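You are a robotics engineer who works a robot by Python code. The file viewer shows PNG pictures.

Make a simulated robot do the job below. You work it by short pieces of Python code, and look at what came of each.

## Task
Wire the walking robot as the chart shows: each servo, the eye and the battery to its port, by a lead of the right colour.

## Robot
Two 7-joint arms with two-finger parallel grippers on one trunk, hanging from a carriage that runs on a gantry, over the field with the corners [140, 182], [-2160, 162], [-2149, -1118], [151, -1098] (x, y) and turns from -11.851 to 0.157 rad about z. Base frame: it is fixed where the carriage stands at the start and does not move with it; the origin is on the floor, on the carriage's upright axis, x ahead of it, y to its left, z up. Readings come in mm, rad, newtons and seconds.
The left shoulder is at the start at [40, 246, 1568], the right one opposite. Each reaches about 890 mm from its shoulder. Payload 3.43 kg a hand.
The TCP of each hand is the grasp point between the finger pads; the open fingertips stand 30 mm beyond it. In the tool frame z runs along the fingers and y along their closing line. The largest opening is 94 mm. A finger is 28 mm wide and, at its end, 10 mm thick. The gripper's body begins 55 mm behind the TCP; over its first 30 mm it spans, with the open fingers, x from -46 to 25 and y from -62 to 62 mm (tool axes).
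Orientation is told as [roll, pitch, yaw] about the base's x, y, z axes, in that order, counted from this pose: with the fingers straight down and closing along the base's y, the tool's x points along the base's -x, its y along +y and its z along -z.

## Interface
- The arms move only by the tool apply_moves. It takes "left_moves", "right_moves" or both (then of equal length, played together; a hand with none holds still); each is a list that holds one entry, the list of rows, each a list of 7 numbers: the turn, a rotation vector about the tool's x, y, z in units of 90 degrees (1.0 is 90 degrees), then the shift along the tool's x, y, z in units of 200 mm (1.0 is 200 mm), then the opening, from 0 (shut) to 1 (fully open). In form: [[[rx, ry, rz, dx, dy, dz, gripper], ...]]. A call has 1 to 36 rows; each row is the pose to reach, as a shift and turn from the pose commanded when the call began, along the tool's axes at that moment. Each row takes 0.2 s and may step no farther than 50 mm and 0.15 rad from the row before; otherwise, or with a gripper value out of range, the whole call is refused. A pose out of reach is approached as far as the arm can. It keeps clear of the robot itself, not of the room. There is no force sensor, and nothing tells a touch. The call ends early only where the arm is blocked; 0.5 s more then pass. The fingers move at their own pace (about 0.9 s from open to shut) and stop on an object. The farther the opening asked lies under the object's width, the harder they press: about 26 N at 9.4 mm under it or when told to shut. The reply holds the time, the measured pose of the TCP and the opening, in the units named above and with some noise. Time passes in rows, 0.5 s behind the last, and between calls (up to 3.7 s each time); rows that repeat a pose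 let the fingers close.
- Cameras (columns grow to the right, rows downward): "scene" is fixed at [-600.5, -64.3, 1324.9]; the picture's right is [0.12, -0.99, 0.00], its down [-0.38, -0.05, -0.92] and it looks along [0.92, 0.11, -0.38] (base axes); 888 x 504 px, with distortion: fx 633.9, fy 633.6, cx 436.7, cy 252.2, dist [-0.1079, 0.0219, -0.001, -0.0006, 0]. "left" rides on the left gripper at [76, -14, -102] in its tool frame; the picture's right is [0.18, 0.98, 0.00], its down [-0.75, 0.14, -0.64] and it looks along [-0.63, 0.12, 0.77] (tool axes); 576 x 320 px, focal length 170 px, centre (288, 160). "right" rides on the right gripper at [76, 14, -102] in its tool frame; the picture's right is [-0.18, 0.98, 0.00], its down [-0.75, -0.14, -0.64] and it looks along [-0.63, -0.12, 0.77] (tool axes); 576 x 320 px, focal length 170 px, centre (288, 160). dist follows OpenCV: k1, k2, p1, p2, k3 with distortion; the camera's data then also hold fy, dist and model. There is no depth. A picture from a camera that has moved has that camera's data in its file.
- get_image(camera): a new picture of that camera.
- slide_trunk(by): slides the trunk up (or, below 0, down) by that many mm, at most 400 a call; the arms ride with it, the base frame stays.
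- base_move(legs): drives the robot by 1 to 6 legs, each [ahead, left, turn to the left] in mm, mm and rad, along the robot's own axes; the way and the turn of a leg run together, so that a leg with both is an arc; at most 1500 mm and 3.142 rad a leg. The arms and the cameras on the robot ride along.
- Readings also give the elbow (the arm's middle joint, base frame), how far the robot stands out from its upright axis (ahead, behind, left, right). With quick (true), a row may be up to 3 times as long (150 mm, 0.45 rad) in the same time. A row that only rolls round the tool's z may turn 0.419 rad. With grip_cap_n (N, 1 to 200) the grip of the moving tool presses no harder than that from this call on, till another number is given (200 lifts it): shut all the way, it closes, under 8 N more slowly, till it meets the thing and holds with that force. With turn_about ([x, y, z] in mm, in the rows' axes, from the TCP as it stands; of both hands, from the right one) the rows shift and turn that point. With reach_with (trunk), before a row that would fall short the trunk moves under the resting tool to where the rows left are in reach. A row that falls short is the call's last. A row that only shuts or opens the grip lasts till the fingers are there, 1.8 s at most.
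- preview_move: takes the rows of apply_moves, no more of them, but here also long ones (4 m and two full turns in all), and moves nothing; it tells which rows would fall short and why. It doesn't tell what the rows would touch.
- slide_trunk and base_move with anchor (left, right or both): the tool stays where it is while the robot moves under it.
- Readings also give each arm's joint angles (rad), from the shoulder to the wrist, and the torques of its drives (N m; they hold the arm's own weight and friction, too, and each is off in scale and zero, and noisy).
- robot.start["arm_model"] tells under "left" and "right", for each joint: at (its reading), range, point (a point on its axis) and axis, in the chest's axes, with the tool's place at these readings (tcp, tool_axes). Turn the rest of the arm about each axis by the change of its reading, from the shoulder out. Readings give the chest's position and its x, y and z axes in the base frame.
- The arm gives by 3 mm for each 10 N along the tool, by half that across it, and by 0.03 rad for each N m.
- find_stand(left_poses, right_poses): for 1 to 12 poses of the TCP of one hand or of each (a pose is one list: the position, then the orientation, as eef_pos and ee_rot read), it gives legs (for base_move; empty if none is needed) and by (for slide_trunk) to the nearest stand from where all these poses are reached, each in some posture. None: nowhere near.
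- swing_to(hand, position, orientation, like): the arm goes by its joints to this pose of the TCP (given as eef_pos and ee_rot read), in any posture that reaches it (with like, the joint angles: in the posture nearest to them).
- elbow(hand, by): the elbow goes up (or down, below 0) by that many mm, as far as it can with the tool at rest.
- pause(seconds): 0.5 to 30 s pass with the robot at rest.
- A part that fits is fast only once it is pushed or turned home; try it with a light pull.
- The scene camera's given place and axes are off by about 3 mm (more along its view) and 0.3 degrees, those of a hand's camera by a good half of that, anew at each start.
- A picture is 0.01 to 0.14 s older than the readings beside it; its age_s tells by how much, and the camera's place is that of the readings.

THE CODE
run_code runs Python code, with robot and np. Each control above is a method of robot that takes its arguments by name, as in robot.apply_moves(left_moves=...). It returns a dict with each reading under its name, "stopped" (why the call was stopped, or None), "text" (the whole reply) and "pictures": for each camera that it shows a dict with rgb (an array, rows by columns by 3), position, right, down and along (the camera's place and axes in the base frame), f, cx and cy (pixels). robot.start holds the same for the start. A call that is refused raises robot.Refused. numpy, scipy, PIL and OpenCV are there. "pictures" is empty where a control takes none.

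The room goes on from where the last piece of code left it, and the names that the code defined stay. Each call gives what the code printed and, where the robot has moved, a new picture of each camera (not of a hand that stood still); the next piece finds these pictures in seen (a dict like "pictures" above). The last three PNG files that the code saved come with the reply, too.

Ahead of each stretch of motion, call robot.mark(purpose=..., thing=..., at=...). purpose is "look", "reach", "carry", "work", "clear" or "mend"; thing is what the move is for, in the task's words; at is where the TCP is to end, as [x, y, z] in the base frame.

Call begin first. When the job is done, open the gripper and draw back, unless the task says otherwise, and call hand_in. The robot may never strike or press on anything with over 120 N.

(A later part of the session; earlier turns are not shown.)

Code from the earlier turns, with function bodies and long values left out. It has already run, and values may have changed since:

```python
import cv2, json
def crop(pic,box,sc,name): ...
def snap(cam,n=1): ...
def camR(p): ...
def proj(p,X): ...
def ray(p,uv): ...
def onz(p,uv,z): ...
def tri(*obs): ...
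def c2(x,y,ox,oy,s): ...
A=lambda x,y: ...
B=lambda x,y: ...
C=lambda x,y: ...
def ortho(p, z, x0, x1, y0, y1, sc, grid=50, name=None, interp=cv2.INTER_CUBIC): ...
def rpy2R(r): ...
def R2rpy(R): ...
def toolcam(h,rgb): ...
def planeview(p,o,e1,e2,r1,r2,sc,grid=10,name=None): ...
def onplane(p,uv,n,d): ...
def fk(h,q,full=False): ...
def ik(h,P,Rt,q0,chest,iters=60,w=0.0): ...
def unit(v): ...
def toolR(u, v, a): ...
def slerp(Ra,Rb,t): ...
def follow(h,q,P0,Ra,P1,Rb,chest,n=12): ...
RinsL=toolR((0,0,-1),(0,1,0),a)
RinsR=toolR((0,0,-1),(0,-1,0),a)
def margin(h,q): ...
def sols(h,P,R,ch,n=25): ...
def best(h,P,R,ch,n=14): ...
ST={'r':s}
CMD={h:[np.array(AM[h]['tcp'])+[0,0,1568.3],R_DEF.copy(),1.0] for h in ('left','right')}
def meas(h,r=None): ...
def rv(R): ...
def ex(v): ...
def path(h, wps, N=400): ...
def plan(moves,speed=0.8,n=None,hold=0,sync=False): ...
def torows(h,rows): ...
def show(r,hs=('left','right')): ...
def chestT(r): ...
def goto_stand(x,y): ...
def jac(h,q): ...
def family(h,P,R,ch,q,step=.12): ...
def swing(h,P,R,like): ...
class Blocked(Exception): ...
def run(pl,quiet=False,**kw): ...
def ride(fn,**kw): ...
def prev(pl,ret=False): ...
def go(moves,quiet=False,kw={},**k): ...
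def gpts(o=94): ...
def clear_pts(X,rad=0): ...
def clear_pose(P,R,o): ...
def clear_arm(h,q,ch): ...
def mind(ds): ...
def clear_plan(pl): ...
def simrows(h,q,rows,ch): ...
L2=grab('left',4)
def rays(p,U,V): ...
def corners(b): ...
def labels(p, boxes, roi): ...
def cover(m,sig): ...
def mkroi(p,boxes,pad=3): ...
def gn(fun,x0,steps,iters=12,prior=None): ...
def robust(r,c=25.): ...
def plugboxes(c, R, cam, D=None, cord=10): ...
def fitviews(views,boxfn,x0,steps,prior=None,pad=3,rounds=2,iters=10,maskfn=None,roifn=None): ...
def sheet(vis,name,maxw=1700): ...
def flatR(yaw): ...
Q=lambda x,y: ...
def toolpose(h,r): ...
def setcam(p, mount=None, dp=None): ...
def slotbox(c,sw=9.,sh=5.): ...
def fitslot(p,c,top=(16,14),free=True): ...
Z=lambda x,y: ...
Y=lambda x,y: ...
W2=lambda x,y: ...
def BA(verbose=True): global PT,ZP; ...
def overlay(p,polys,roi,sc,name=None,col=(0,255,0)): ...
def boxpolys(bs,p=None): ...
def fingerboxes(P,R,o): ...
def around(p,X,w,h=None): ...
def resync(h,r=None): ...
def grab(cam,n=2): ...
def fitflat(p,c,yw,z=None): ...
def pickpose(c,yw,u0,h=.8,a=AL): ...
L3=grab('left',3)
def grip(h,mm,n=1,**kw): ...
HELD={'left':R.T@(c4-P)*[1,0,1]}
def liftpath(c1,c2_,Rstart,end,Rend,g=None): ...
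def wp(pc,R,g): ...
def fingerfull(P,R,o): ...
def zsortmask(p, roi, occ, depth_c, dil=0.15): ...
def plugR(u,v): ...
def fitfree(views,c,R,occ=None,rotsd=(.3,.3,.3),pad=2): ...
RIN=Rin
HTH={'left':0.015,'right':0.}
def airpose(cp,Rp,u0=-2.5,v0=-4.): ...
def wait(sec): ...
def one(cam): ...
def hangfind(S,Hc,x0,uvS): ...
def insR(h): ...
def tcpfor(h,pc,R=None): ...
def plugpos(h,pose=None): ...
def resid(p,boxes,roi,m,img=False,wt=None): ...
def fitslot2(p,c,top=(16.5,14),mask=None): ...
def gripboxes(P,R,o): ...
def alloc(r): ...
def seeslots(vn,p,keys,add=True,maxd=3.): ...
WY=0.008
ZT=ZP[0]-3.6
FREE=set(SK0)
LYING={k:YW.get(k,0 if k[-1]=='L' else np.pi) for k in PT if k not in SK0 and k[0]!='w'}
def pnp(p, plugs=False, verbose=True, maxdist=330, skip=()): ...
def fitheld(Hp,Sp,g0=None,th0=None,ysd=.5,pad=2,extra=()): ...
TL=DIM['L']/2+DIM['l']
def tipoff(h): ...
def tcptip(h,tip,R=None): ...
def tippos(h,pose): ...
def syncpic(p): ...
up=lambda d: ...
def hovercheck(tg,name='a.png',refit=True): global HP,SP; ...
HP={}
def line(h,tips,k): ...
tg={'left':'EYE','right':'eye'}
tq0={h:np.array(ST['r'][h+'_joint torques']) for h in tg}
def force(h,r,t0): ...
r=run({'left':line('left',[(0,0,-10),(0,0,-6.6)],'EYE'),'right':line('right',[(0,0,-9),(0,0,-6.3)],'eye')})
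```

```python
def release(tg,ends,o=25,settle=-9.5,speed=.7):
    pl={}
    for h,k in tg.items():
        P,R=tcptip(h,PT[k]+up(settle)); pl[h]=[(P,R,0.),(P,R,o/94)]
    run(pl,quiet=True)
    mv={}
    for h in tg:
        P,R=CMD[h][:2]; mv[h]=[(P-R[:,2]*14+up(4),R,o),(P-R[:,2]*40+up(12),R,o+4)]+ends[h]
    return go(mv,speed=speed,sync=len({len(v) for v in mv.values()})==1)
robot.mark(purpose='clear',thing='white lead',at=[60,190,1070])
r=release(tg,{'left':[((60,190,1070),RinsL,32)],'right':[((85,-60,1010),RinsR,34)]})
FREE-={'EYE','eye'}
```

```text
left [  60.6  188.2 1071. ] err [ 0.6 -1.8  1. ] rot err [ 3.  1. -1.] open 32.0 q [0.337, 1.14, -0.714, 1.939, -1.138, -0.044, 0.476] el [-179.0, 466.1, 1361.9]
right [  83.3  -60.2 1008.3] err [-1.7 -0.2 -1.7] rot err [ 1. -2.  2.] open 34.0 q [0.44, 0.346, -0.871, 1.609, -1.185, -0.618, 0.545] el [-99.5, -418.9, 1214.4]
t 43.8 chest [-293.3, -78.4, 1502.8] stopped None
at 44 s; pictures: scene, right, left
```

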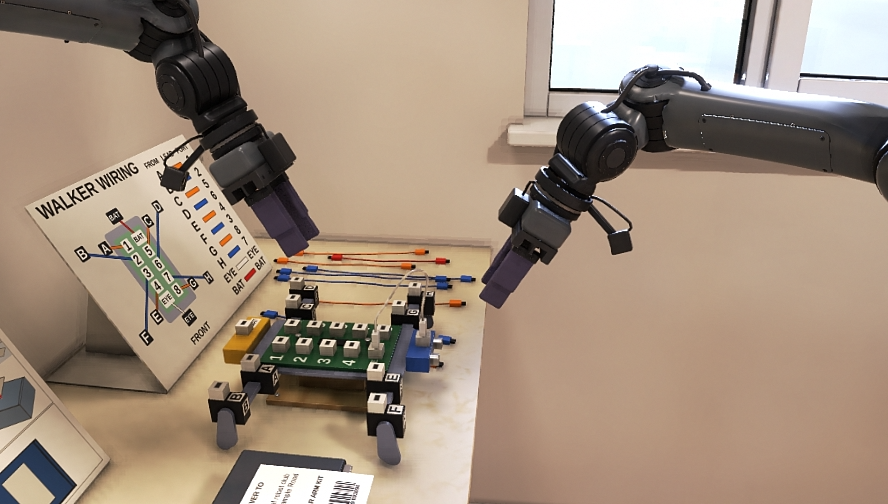

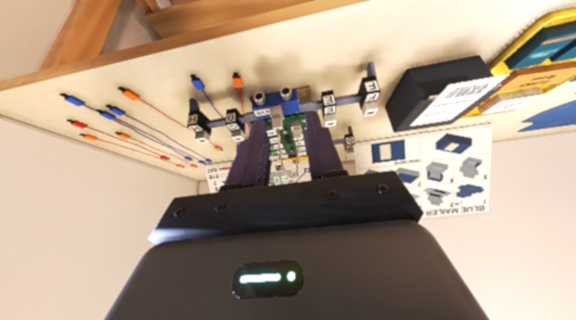

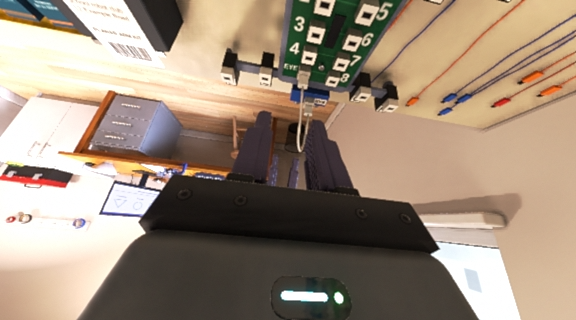

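```python
SA=grab('scene',3)
def seated(k,p,dz=0,sgn=1): return plugboxes(PT[k]+up(9.2+dz),plugR((0,0,-1),flatR(WY)[:,1]),p['position'],cord=0)
def seatview(keys,p,name='a.png',w=16,sc=9):
    ims=[]
    for k in keys:
        roi=around(p,PT[k]+up(8),w); b=[x for x in seated(k,p) if x[3]=='body']
        ims.append(np.vstack([overlay(p,[],roi,sc),overlay(p,boxpolys(b,p),roi,sc)]))
    sheet(ims,name,1800)
seatview(['EYE','eye'],SA)
print(onplane(SA,(412,269),(1,0,0),100))
def prepick(k,u0=-3.5):
    P,R=pickpose(PT[k],LYING[k],u0); return P+[0,-8,42],R
def downpath(k,u0=-3.5,dx=0):
    P,R=prepick(k,u0); x=P[0]+dx; y=PT[k][1]
    return [((x,min(y-75,215),1000),RinsL,32),((x,min(y-35,260),950),slerp(R,RinsL,.85),32),((x-dx*.5,min(y-25,300),915),slerp(R,RinsL,.4),30),(P,R,30)]
LYING['o3L']=0.06
robot.mark(purpose='reach',thing='orange lead',at=prepick('o3L')[0].tolist())
r=goto_stand(-35,-80); resync('left'); resync('right')
pl=plan({'left':downpath('o3L',dx=10),'right':[((355,-50,950),RinsR,34)]},speed=.8); print(len(pl['left']),clear_plan(pl),prev(pl))
```

```text
[ 100.     52.66 1003.98]
left [ 317.6  185.5 1071.5] err [ 1.34 -0.64  0.7 ] rot err [ 4.  1. -2.] open 32.0 q [0.337, 1.14, -0.714, 1.939, -1.138, -0.044, 0.476] el [81.5, 465.5, 1359.0]
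right [ 340.1  -62.2 1009.7] err [ 0.02  1.78 -1.1 ] rot err [ 2. -2. -0.] open 34.0 q [0.44, 0.346, -0.871, 1.609, -1.185, -0.618, 0.545] el [157.6, -421.2, 1214.7]
t 45.9 chest [-38.3, -80.6, 1503.6] stopped None
[[1.0, -0.0066, 0.0002], [0.0066, 1.0, 0.0], [-0.0002, 0.0, 1.0]]
20 {'left': {'table': 43, 'wallx': 226, 'wally': 222, 'sill': 266, 'walker': 8, 'chart': 118}, 'right': {'table': 98, 'wallx': 223, 'wally': 608, 'sill': 151, 'walker': 84, 'chart': 422}} every row is in reach
at 46 s; pictures: scene, right, left, a.png
```

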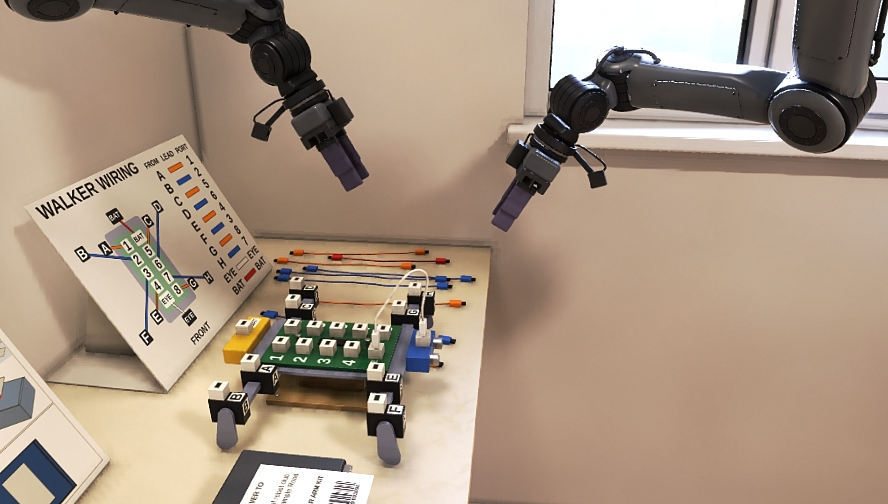

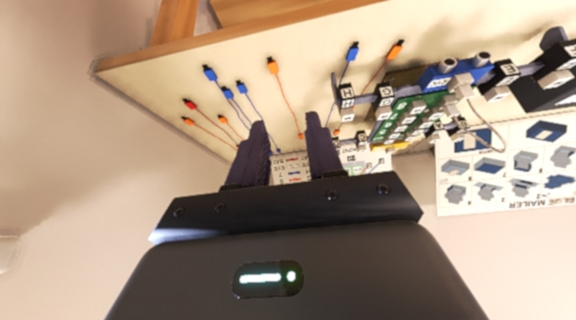

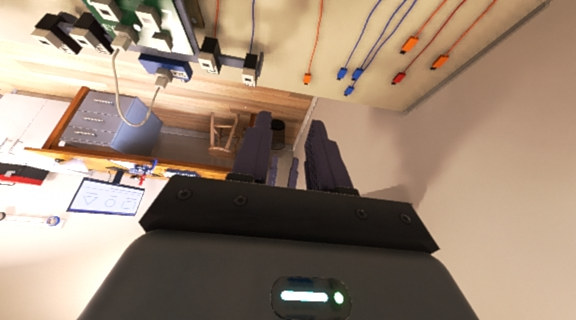

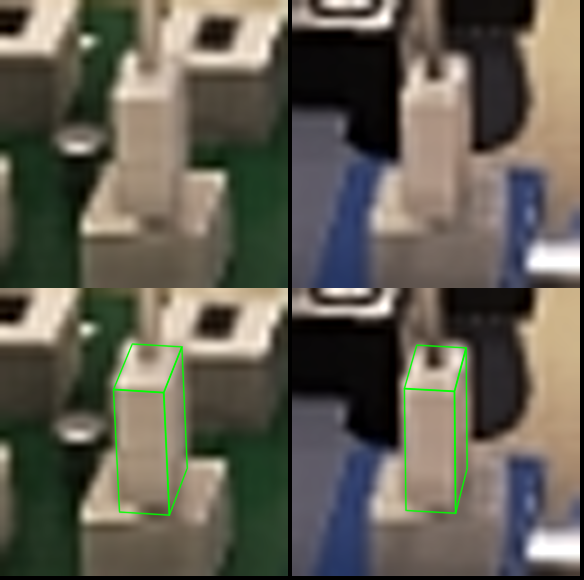

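```python
r=run(pl)
def pickcheck(k,u0,name='a.png'):
    p=grab('left',3); HP['left']=p; pnp(p,True,maxdist=260); c,yw,v=fitflat(p,PT[k],LYING[k]); PT[k]=c; LYING[k]=yw; P,R=pickpose(c,yw,u0)
    print(k,c,round(yw,3),'move',P-p['tp'][0])
    fb=[np.array([P+R@[sx,sy*yy,30] for sx,yy in ((-14,13),(-14,23),(14,23),(14,13))]) for sy in (-1,1)]
    sheet(v+[overlay(p,[],around(p,c,60,45),6),overlay(p,fb,around(p,c,60,45),6)],name); return P,R
Pp,Rp_=pickcheck('o3L',-3.5); print(clear_pose(Pp,Rp_,28))
```

```text
!! t: 52.8
left_eef_pos: [343.1, 239.7, 892.7]
left_ee_rot: [0.0, 0.966, -1.511]
left_opening: 30.0
left_joint angles: [0.347, 0.429, -1.075, 1.182, -0.161, -1.808, -0.508]
left_joint torques: [11.84, 2.99, 4.31, 5.83, 0.36, -0.77, -0.04]
left_elbow: [127.8, 278.7, 1208.1]
right_eef_pos: [355.0, -52.3, 952.1]
right_ee_rot: [-0.002, -0.526, 1.567]
right_opening: 34.0
right_joint angles: [0.442, 0.284, -0.927, 1.386, -1.012, -0.567, 0.342]
right_joint torques: [12.95, -1.9, 4.89, 7.01, 0.09, 0.28, 0.14]
right_elbow: [158.0, -402.8, 1213.1]
left joints allow a turn about the tool's z of: [3.491, 0.0]
right joints allow a turn about the tool's z of: [2.793, -4.363]
trunk travel left (down, up): [-656.0, 125.0]
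robot x, y, heading: [-34.7, -82.8, -0.006]
stands out: [461.0, 94.0, 446.0, 400.0]
chest position: [-37.8, -80.7, 1503.4]
chest axes: [[1.0, -0.0066, 0.0], [0.0066, 1.0, -0.0001], [0.0, 0.0001, 1.0]]
stopped in row 20 (left hand): the arm was blocked (arm near the robot's body); the commanded pose is now the measured one
left [343.1 239.7 892.7] err [ 2.06 -0.71  2.52] rot err [-81.  -5.  -0.] open 30.0 q [0.347, 0.429, -1.075, 1.182, -0.161, -1.808, -0.508] el [127.8, 278.7, 1208.1]
right [355.  -52.3 952.1] err [ 0.  -2.3  2.1] rot err [ 2. -2. -5.] open 34.0 q [0.442, 0.284, -0.927, 1.386, -1.012, -0.567, 0.342] el [158.0, -402.8, 1213.1]
t 52.8 chest [-37.8, -80.7, 1503.4] stopped stopped in row 20 (left hand): the arm was blocked (arm near the robot's body); the commanded pose is now the measured one
Traceback (most recent call last):
  File "code49", line 2, in <module>
    r=run(pl)
  File "code15", line 11, in run
    raise Blocked(r['stopped'])
Blocked: stopped in row 20 (left hand): the arm was blocked (arm near the robot's body); the commanded pose is now the measured one
at 53 s; pictures: scene, right, left
```

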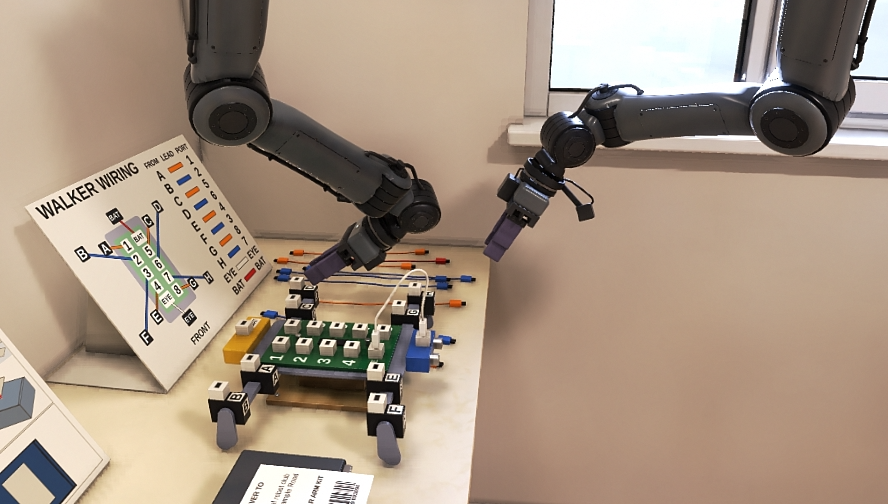

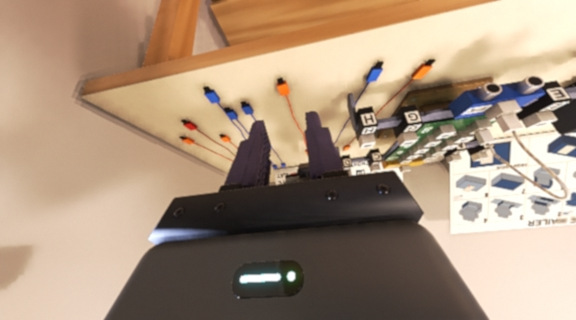

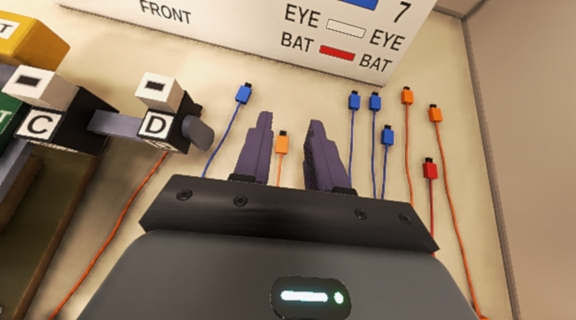

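```python
def camgap(h,q):
    p,R,pts,ax=fk(h,q,True); c=p+R@toolcam(h,None)['position']; a,b=pts[3],pts[4]; t=np.clip((c-a)@(b-a)/((b-a)@(b-a)),0,1); return np.linalg.norm(c-a-t*(b-a))
for nm,rr in (('first prepick',L2['r']),('first pick',L3['r']),('now',ST['r'])): print(nm,camgap('left',rr['left_joint angles']))
qn=np.array(ST['r']['left_joint angles']); chn=np.array(ST['r']['chest position'])
q,e,_=ik('left',*prepick('o3L'),qn,chn); print('asked',q,camgap('left',q))
def pickcheck(k,u0,name='a.png'):
    p=grab('left',3); HP['left']=p; pnp(p,True,maxdist=260); c,yw,v=fitflat(p,PT[k],LYING[k]); PT[k]=c; LYING[k]=yw; P,R=pickpose(c,yw,u0)
    print(k,c,round(yw,3),'move',P-p['tp'][0])
    fb=[np.array([P+R@[sx,sy*yy,30] for sx,yy in ((-14,13),(-14,23),(14,23),(14,13))]) for sy in (-1,1)]
    sheet(v+[overlay(p,[],around(p,c,60,45),6),overlay(p,fb,around(p,c,60,45),6)],name); return P,R
Pp,Rp_=pickcheck('o3L',-3.5); print(clear_pose(Pp,Rp_,28)); syncpic(HP['left'])
pl=plan({'left':[(Pp+[0,0,16],slerp(CMD['left'][1],Rp_,.55),27),(Pp,Rp_,27)]},speed=.35)
qs,cl,w,pts=simrows('left',qn,pl['left'],chn); print(qs,[round(camgap('left',q)) for q in qs],cl,clear_plan(pl),prev(pl))
```

```text
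first prepick 71.45563500444243
first pick 83.2299080411967
now 73.88527683841993
asked [ 0.39  0.38 -1.15  1.09 -0.16 -1.84 -0.48] 70.95433914704252
left pnp [-0.44  1.17 -0.33 -0.08  0.18 -0.74] [] ['C', 'D', 'b3L', 'b4L', 'o3L']
o3L [339.85 270.69 823.85] 0.089 move [ -0.33   6.82 -44.63]
{'table': 0.7999999999999545, 'wallx': 225.87849955813556, 'wally': 301.71856981697914, 'sill': 300.57694947606103, 'walker': 8.221934887874227, 'chart': 103.92515889862918}
[[ 0.36  0.41 -1.09  1.14 -0.16 -1.79 -0.5 ]
 [ 0.38  0.39 -1.12  1.06 -0.15 -1.76 -0.49]
 [ 0.39  0.35 -1.14  0.98 -0.14 -1.73 -0.48]
 [ 0.41  0.3  -1.17  0.87 -0.13 -1.7  -0.47]
 [ 0.42  0.27 -1.19  0.81 -0.13 -1.69 -0.46]] [75, 77, 79, 81, 82] {'table': 55, 'wallx': 232, 'wally': 234, 'sill': 211, 'walker': 35, 'chart': 199} {'left': {'table': 1, 'wallx': 226, 'wally': 302, 'sill': 278, 'walker': 8, 'chart': 104}} every row is in reach
at 53 s; pictures: scene, a.png
```

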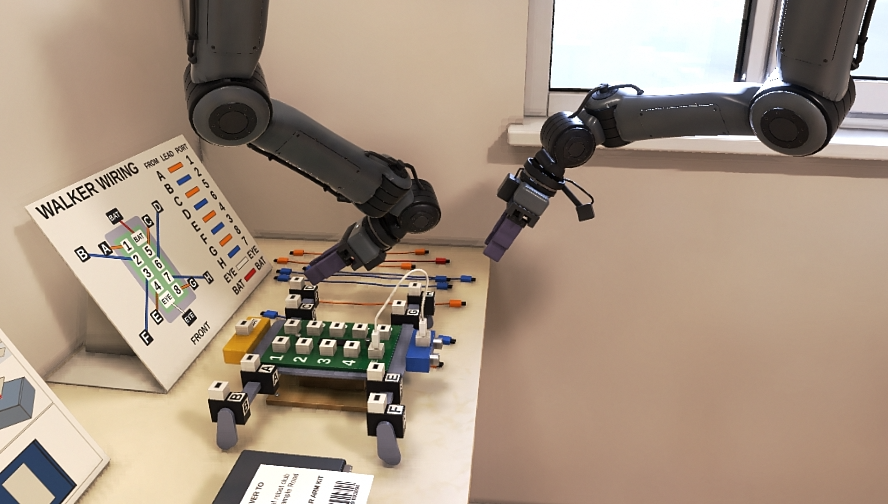

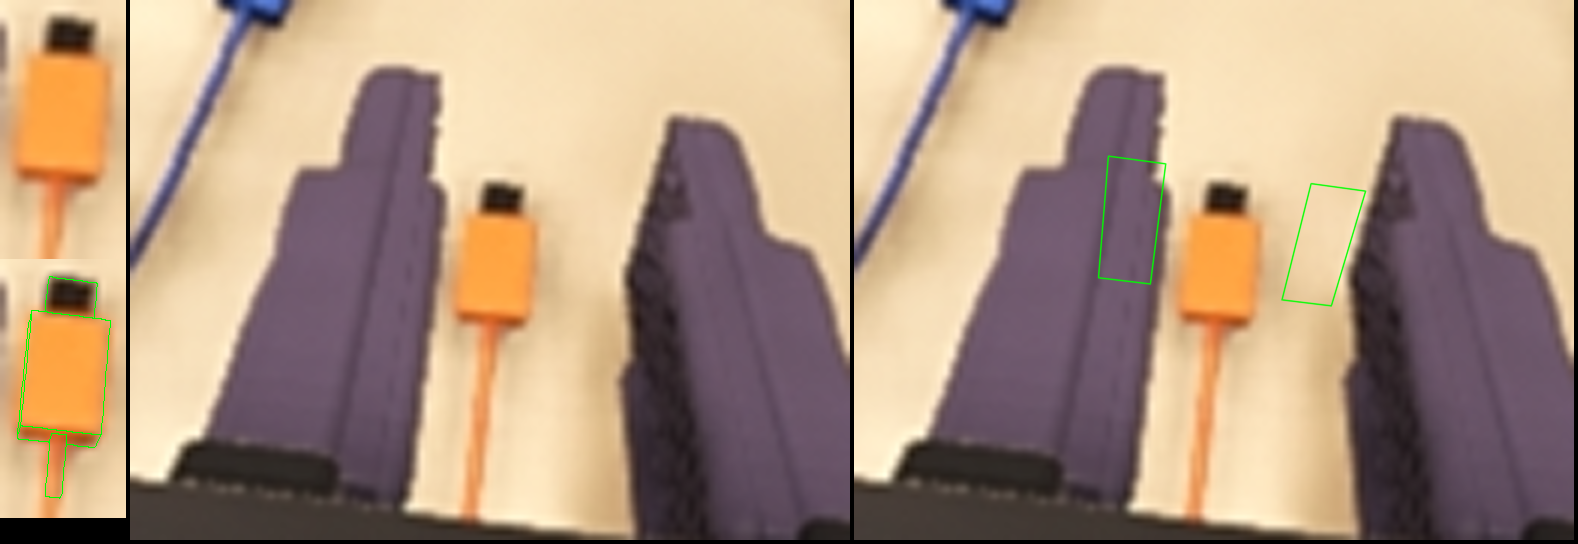

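```python
def bottomcheck(k,name='a.png'):
    p=grab('left',2); HP['left']=p; pnp(p,True,maxdist=230,verbose=False); P,R=p['tp']; c,yw,v=fitflat(p,PT[k],LYING[k]); g=R.T@(c-P)
    c1=P+R@[-14,0,30]; print('c1 height',round(c1[2]-ZT,2),'u0',round((c1-c)@flatR(yw)[:,1],2),'side',round(g[1],2),'yaw diff',round(yw-np.arctan2(-R[0,2],R[1,2]),3),'g',g)
    sheet(v+[overlay(p,[],around(p,P+R@[0,0,20],50,35),7)],name); return c,g
robot.mark(purpose='reach',thing='orange lead',at=Pp.tolist())
r=run(pl); c,g=bottomcheck('o3L')
```

```text
left [341.7 249.  846.9] err [-0.15  0.7  -1.28] rot err [ 2. -3. -2.] open 26.7 q [0.419, 0.281, -1.183, 0.82, -0.126, -1.689, -0.457] el [152.9, 230.0, 1203.3]
t 54.3 chest [-37.8, -80.6, 1503.4] stopped None
c1 height 0.49 u0 -3.13 side -0.34 yaw diff 0.005 g [-9.74 -0.34 31.16]
at 54 s; pictures: scene, left, a.png
```

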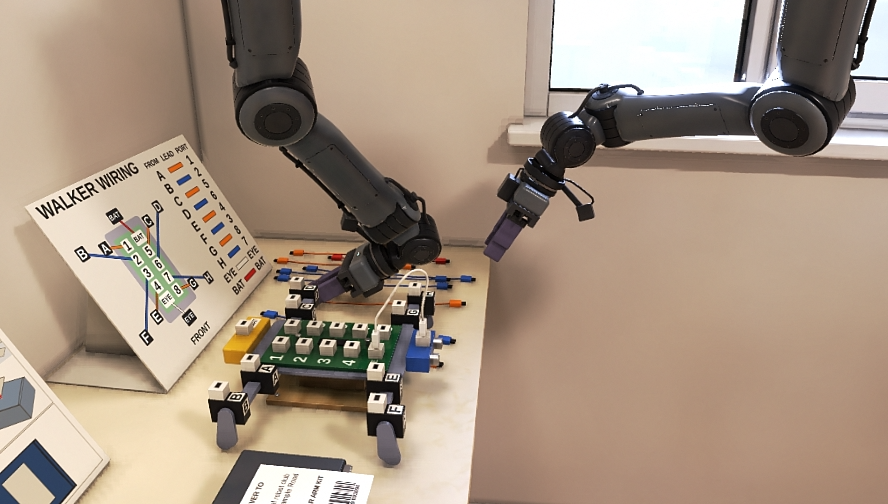

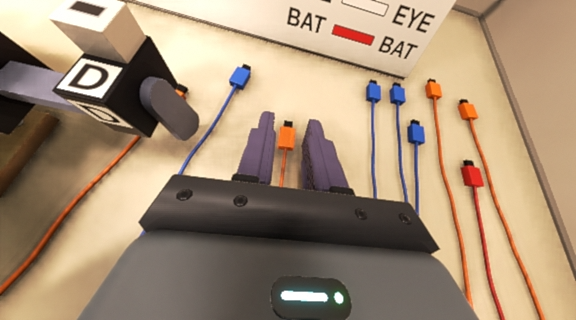

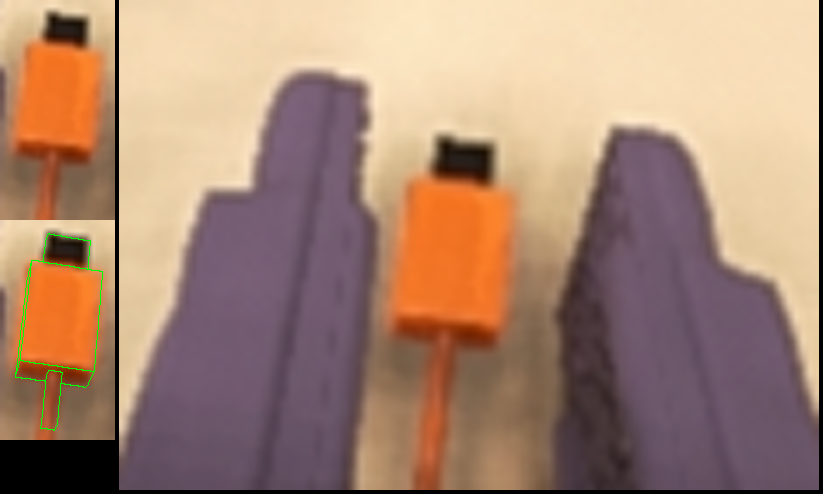

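```python
def lift(k,k2,c,g,zend,xend=None,yend=97,dry=False):
    HELD['left']=g*[1,0,1]; HTH['left']=0.; g=HELD['left']; Rs=CMD['left'][1]; c2_=PT[k2]; xe=c2_[0] if xend is None else xend; y=c[1]
    X=lambda t:c[0]+(xe-c[0])*t
    w=[((X(.05),y-2,845),.06),((X(.25),y-22,882),.45),((X(.5),min(y-55,245),922),.9),((X(.8),min(y-105,190),990),1),((xe,yend,zend),1)]
    pl=plan({'left':[wp(pc,slerp(Rs,RinsL,f),g)+(0,) for pc,f in w]},speed=.72)
    pl={'left':[(P,R,0.) for P,R,o in pl['left']]}
    qs,cl,w_,pts=simrows('left',np.array(ST['r']['left_joint angles']),pl['left'][:9],ST['r']['chest position'])
    t=prev(pl); print(len(pl['left']),clear_plan(pl),'camgap',round(min(camgap('left',q) for q in qs)),t)
    if 'every row' not in t: raise Blocked(t)
    return pl
r=grip('left',0); print(r['left_opening']); resync('left')
pl=lift('o3L','o3R',c,g,1105,365); LYING.pop('o3L'); LYING.pop('o3R')
robot.mark(purpose='carry',thing='orange lead',at=pl['left'][-1][0].tolist())
r=run(pl)
```

```text
13.0
25 {'left': {'table': 6, 'wallx': 213, 'wally': 212, 'sill': 243, 'walker': 8, 'chart': 106}} camgap 79 every row is in reach
left [ 364.   120.8 1127.2] err [-1.   -0.22  0.08] rot err [-0.  3.  2.] open 13.0 q [0.663, 1.002, -0.871, 1.948, -1.265, -0.061, 0.707] el [145.9, 436.5, 1355.4]
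t 61.3 chest [-37.8, -80.5, 1503.9] stopped None
at 61 s; pictures: scene, left
```

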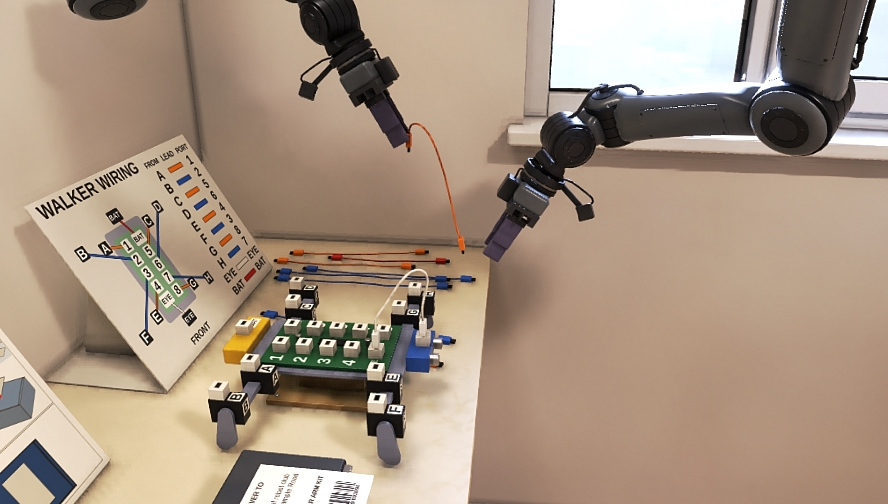

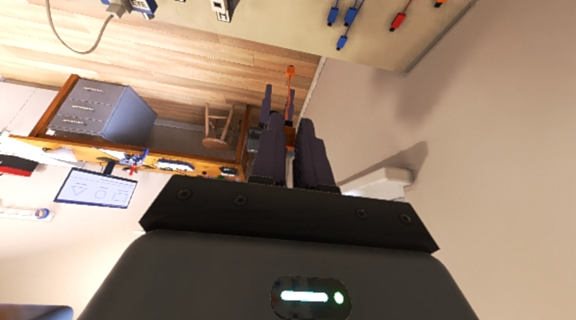

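```python
def colmask(rgb,col):
    f=rgb.astype(float); r,g,b=f[...,0],f[...,1],f[...,2]
    if col=='o': return (r>1.55*g)&(r>3*b)&(r>70)
    if col=='r': return (r>2.5*g)&(r>2.2*b)&(r>55)
    return (b>1.5*r)&(b>1.25*g)&(b>50)
def blobs(p,col,k=3):
    m=cv2.morphologyEx(colmask(p['rgb'],col).astype(np.uint8),cv2.MORPH_OPEN,np.ones((k,k),np.uint8)); n,lab,st,ce=cv2.connectedComponentsWithStats(m)
    return [(ce[i]+.5,st[i]) for i in range(1,n)]
def hangcheck(col,drop,held=True,name='a.png'):
    global SP
    SP=grab('scene',3); Lp=grab('left',2); Rp=grab('right',3); HP['left']=Lp; HP['right']=Rp
    pnp(Rp,True,maxdist=330); vis=[]
    if held:
        x,v=fitheld(Lp,SP); HELD['left']=x[:3].copy(); HTH['left']=x[3]; vis+=v
    pred=plugpos('left')+[0,-50,-drop]; u=proj(SP,pred)[0]
    bs=[b for b in blobs(SP,col) if b[1][3]>b[1][2]]; b=min(bs,key=lambda b:np.linalg.norm(b[0]-u)); c0=onplane(SP,b[0],(1,0,0),pred[0])
    u=proj(Rp,c0)[0]; bs=blobs(Rp,col,4); b2=min(bs,key=lambda b:np.linalg.norm(b[0]-u)); print('pred',pred,'found',c0,'in right',u,b2[0])
    if np.linalg.norm(b2[0]-u)<14: c0,e=tri((SP,b[0]),(Rp,b2[0]))
    occ=gripboxes(*Rp['tp'],ST['r']['right_opening'])
    cp,Rq,sd,v=fitfree([SP,Rp],c0,plugR((0,0,-1),(0,-1,0)),occ,rotsd=(.1,.15,.1)); print('hanging',cp,'u',Rq[:,1].round(3).tolist(),'v',Rq[:,2].round(3).tolist(),sd)
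    sheet(vis+v+[overlay(SP,[],around(SP,(cp+plugpos('left'))/2,50,95),3),overlay(Rp,[],around(Rp,cp,45),6)],name); return cp,Rq
cp,Rq=hangcheck('o',187)
```

```text
right pnp [ 0.55  0.16 -0.3  -0.04 -0.23 -0.56] [] ['b1R', 'b3R', 'b4R', 'o4R']
left held [-8.82 -0.06 31.56] th 0.014 tip [-0.02 -0.06 46.34] sd [0.14 0.12 0.15 0.01] 10.0
pred [363.97  47.89 917.48] found [363.97  52.6  914.65] in right [290.93 155.31] [291.55 159.68]
hanging [365.12  54.69 919.04] u [-0.003, 0.001, -1.0] v [-0.068, -0.998, -0.001] [0.14 0.14 0.11 0.01 0.02 0.01]
at 65 s; pictures: a.png
```

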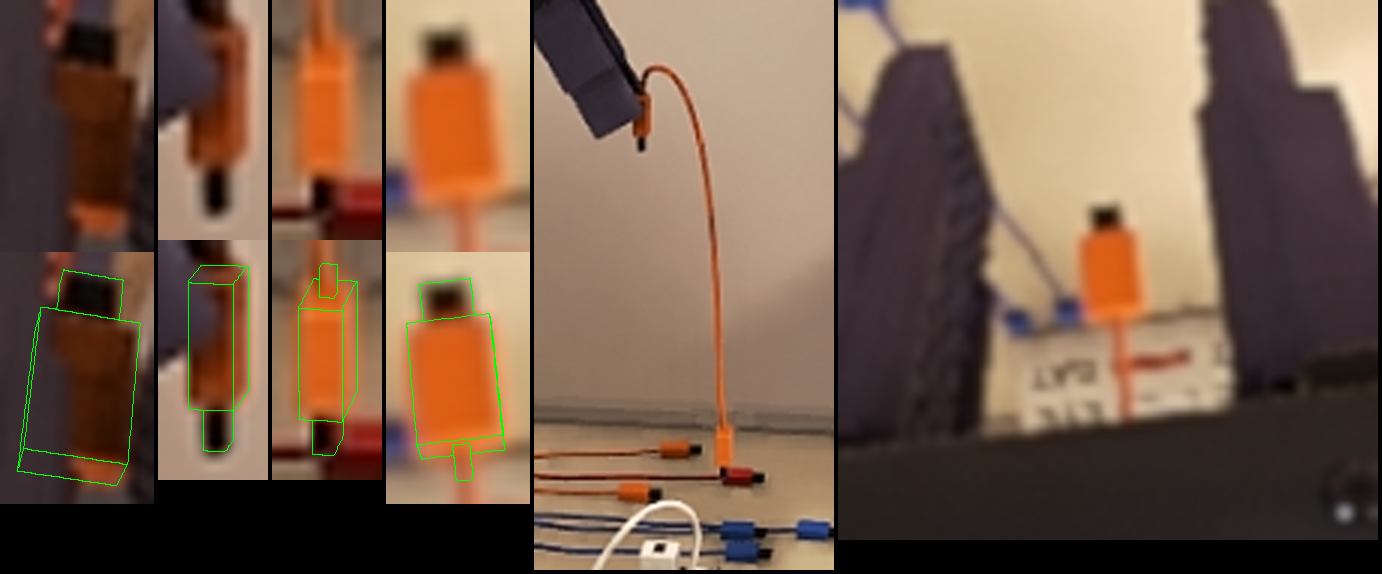

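```python
def airgo(cp,Rq,u0=-2.5,v0=-4.,lead=1.5,thing=''):
    Rq=slerp(Rq,plugR((0,0,-1),(0,-1,0)),.4); cp=cp+[0,lead,-.3]
    P,R=airpose(cp,Rq,u0,v0); syncpic(HP['right'])
    robot.mark(purpose='reach',thing=thing,at=P.tolist())
    r=go({'right':[(P+[0,-30,2],R,30),(P,R,28)]},speed=.55); return cp,Rq
def aircheck(cp,Rq,name='a.png'):
    global SP
    p=grab('right',2); SP=grab('scene',2); HP['right']=p; pnp(p,True,verbose=False); P,R=p['tp']; occ=fingerfull(P,R,ST['r']['right_opening'])
    def bf(x,q): return plugboxes(x[:3],Rq@ex([x[3],x[4],x[5]]),q['position'],cord=5)
    x,sd,e,v=fitviews([p,SP],bf,[*cp,0,0,0],[.4,.4,.4,.03,.05,.03],prior=lambda x:np.r_[(x[:3]-cp)*6,x[3:]*300],pad=2,rounds=2,iters=8,maskfn=lambda q,roi:zsortmask(q,roi,occ,cp))
    g=R.T@(x[:3]-P); d=np.array([-14,0,30])-g; print('plug',x,'g',g,'u0',round(d@RIN[:,1],1),'v0',round(d@RIN[:,2]+3.6,1))
    sheet(v+[overlay(p,[],around(p,P+R@[0,0,20],50,35),7),overlay(SP,[],around(SP,P+R@[0,0,20],30),8)],name); return g
cp,Rq=airgo(cp,Rq,thing='orange lead, second plug'); g2=aircheck(cp,Rq)
```

```text
right [362.8  35.  938.2] err [-1.55 -1.67 -2.01] rot err [ 1. -3.  2.] open 33.0 q [0.496, 0.065, -0.998, 1.148, -0.878, -0.606, 0.297] el [173.5, -325.0, 1213.1]
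t 66.9 chest [-37.8, -80.6, 1503.9] stopped None
plug [364.89  58.23 917.96   0.02  -0.07   0.01] g [-8.52 -0.5  29.56] u0 -2.4 v0 -1.4
at 67 s; pictures: scene, right, a.png
```

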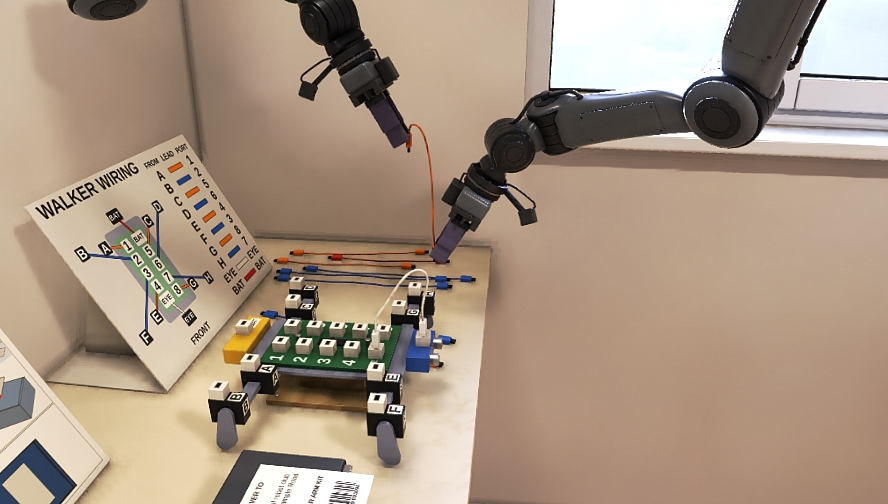

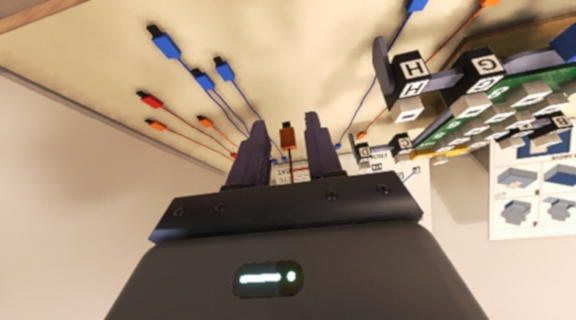

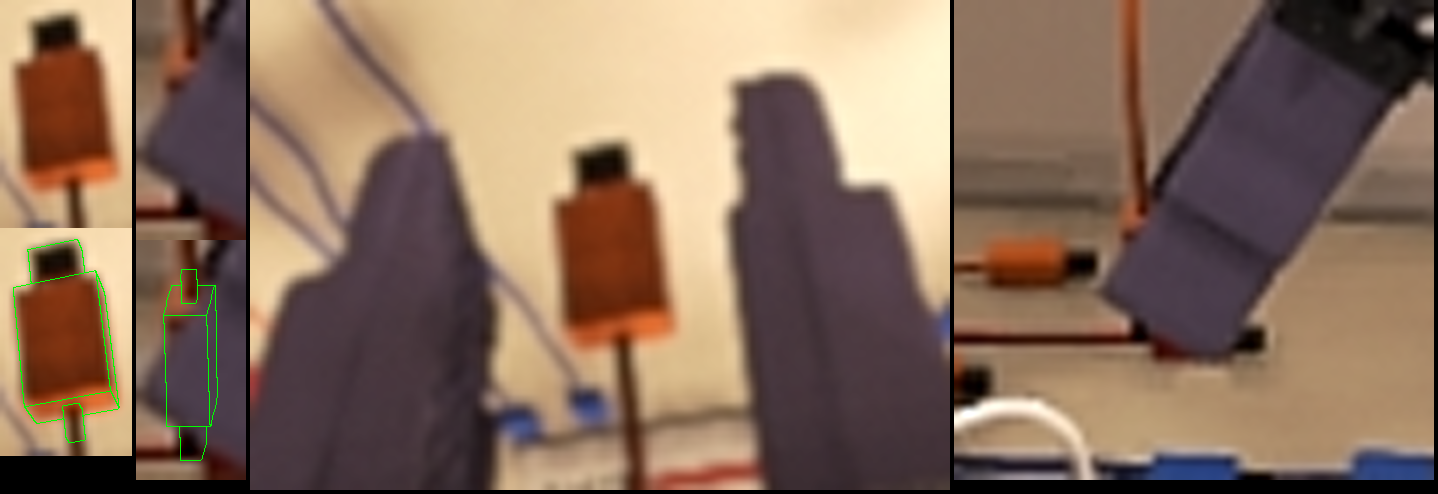

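```python
def closeright(g2,name='a.png'):
    global SP
    r=grip('right',0); print('opening',r['right_opening'])
    p=grab('right',3); SP=grab('scene',3); HP['right']=p; pnp(p,True,verbose=False)
    x,v=fitheld(p,SP,g2*[1,0,1],0.); HELD['right']=x[:3].copy(); HTH['right']=x[3]
    d=np.array([-14,0,30])-x[:3]; print('u0',round(d@RIN[:,1],1),'v0',round(d@RIN[:,2]+3.6,1))
    sheet(v+[overlay(p,[],around(p,p['tp'][0]+p['tp'][1]@[0,0,20],50,35),7)],name)
def armsim(pl):
    out={}
    for h,rows in pl.items():
        qs,cl,w,pts=simrows(h,np.array(ST['r'][h+'_joint angles']),rows,ST['r']['chest position']); out[h]=(qs[-1].round(2).tolist(),pts[3].round().tolist(),round(min(camgap(h,q) for q in qs)))
    return out
closeright(g2)
def carry(pcL,pcR,stand,thing,speed=.6):
    # level the hands so that, after the drive, the plugs are at pcL and pcR
    resync('left'); resync('right'); c=np.array(ST['r']['chest position']); d=np.array([stand[0]-c[0],stand[1]-c[1],0])
    pl=plan({'left':[tcpfor('left',np.array(pcL)-d)],'right':[tcpfor('right',np.array(pcR)-d)]},speed=speed)
    t=prev(pl); print(clear_plan(pl),armsim(pl),t)
    if 'every row' not in t or 'short' in t: raise Blocked(t)
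    robot.mark(purpose='carry',thing=thing,at=tcpfor('left',pcL)[0].tolist())
    r=run(pl); so=r['stands out']; print('left side will reach y',stand[1]+so[2])
    if stand[1]+so[2]>565: raise Blocked('wall')
    return goto_stand(*stand)
r=carry((83,140,1035),(24,65,1035),(-320,-55),'orange lead to servo E and port 4')
```

```text
opening 12.9
right held [-8.31  0.23 29.24] th -0.022 tip [-0.04  0.23 44.32] sd [0.26 0.12 0.32 0.02] 12.1
u0 -2.2 v0 -1.7
{'left': {'table': 204, 'wallx': 213, 'wally': 296, 'sill': 234, 'walker': 138, 'chart': 224}, 'right': {'table': 93, 'wallx': 218, 'wally': 523, 'sill': 150, 'walker': 69, 'chart': 339}} {'left': ([0.57, 0.97, -0.92, 1.79, -1.13, -0.08, 0.51], [132.0, 432.0, 1336.0], 181), 'right': ([0.46, 0.15, -0.89, 1.65, -1.34, -0.8, 0.78], [169.0, -353.0, 1209.0], 154)} every row is in reach
left [ 368.   137.1 1058.2] err [ 2.93 -1.03  0.6 ] rot err [ 4.  3. -0.] open 13.0 q [0.567, 0.977, -0.916, 1.789, -1.136, -0.077, 0.517] el [134.8, 428.2, 1335.4]
right [ 307.8   18.  1058.3] err [ 1.2  -0.05  1.66] rot err [ 0.  1. -4.] open 12.9 q [0.51, 0.166, -0.955, 1.655, -1.318, -0.761, 0.819] el [180.6, -359.0, 1216.5]
t 69.4 chest [-37.7, -81.0, 1502.0] stopped None
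left side will reach y 541.0
left [  88.2  162.2 1058.3] err [ 2.49 -0.76  0.4 ] rot err [5. 3. 2.] open 13.0 q [0.567, 0.977, -0.916, 1.789, -1.136, -0.077, 0.517] el [-143.1, 453.9, 1333.4]
right [  27.9   43.1 1057.9] err [1.07 0.03 0.96] rot err [-2.  1. -4.] open 12.9 q [0.508, 0.168, -0.955, 1.658, -1.318, -0.763, 0.819] el [-102.4, -333.6, 1217.4]
t 71.6 chest [-317.8, -54.8, 1502.3] stopped None
[[1.0, -0.01, -0.0001], [0.01, 1.0, 0.0], [0.0001, 0.0, 1.0]]
at 72 s; pictures: scene, right, left, a.png
```

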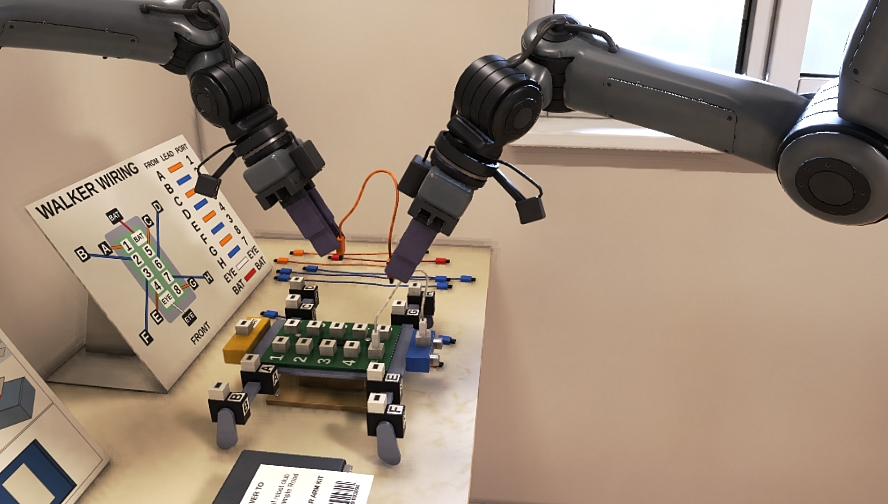

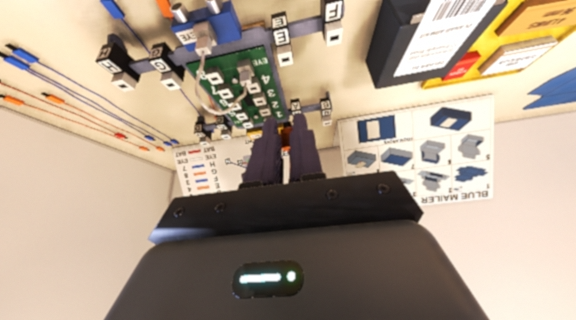

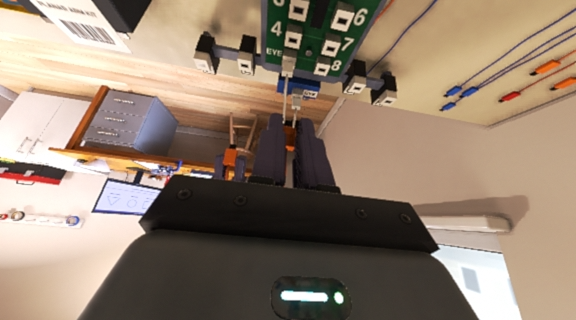

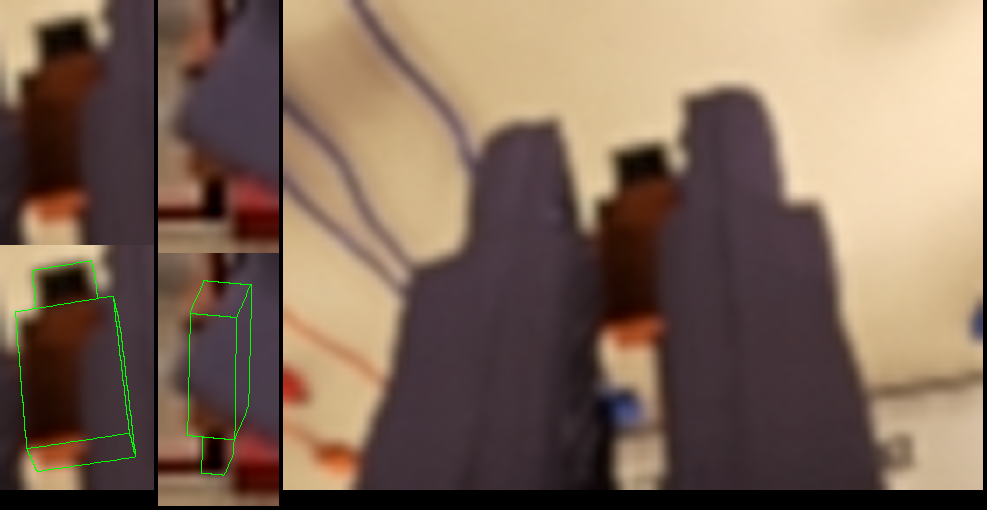

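```python
def abovecheck(hs=('left','right'),name='b.png',wgt=.5):
    global SP
    SP=grab('scene',3); vis=[]
    for h in hs:
        p=grab(h,2); HP[h]=p; pnp(p); old=tipoff(h); x,v=fitheld(p,SP); vis+=v; tip=x[:3]+(ex([0,x[3],0])@RIN)[:,1]*TL; print('   tip change',tip-old)
        if np.linalg.norm(tip-old)<1.5: HELD[h]=HELD[h]*(1-wgt)+x[:3]*wgt; HTH[h]=HTH[h]*(1-wgt)+x[3]*wgt
    sheet(vis,name)
def hover(tg,thing,via=25,speed=.55):
    for h in tg: syncpic(HP[h])
    pl=plan({h:[tcptip(h,PT[k]+up(via)),tcptip(h,PT[k]+up(6))] for h,k in tg.items()},speed=speed); t=prev(pl); print(armsim(pl),t)
    if 'every row' not in t or 'short' in t: raise Blocked(t)
    h=list(tg)[0]; robot.mark(purpose='carry',thing=thing,at=pl[h][-1][0].tolist())
    r=run(pl); return hovercheck(tg)
abovecheck(); tg={'left':'4','right':'E'}
hover(tg,'orange lead to servo E and port 4',via=40);
```

```text
left pnp [-0.03 -0.2  -0.34 -0.01 -0.21 -0.7 ] [] ['4', '6', '3', 'G', '8', '7', 'E']
left held [-8.58  0.32 31.56] th 0.022 tip [ 0.34  0.32 46.26] sd [0.15 0.2  0.17 0.02] 13.0
   tip change [ 0.36  0.38 -0.07]
right pnp [ 0.09  0.53  0.65  0.73 -0.51  0.49] [] ['4', '3', 'G', 'F', '8', '7', 'E']
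right held [-7.96 -0.08 29.34] th -0.003 tip [ 0.6  -0.08 44.26] sd [0.13 0.22 0.19 0.01] 14.1
   tip change [ 0.64 -0.3  -0.06]
{'left': ([0.49, 0.82, -1.02, 1.49, -0.96, -0.09, 0.27], [-145.0, 421.0, 1289.0], 180), 'right': ([0.44, 0.14, -1.08, 1.38, -0.91, -0.69, 0.42], [-121.0, -322.0, 1201.0], 155)} every row is in reach
left [ 80.9 151.4 947.7] err [-1.67 -2.79  1.27] rot err [-1. -5.  1.] open 13.0 q [0.475, 0.833, -1.007, 1.506, -0.951, -0.099, 0.274] el [-146.6, 420.8, 1288.3]
right [ 22.1  64.  953.1] err [-1.63 -0.58 -0.27] rot err [-2. -1.  5.] open 12.9 q [0.461, 0.145, -1.115, 1.379, -0.902, -0.665, 0.443] el [-120.2, -326.0, 1203.5]
t 73.5 chest [-318.2, -54.8, 1502.7] stopped None
left pnp [ 0.35 -0.28 -0.2  -0.18  0.49 -0.89] [('BAT', [-0.0, -0.4])] ['4', 'H', '5', 'BAT', '6', '3', 'G', 'F', '7', 'E', '2']
left 4 tip-slot [-0.47 -2.21  6.99] rot err [-0. -4. -0.] open 13.0
right pnp [ 0.13  0.15  0.77  0.24 -0.72 -0.  ] [] ['H', 'G', 'F', '8', '7', 'E']
right E tip-slot [-1.08 -0.24  6.7 ] rot err [-1. -2.  4.] open 12.9
at 73 s; pictures: scene, right, left, b.png, a.png
```

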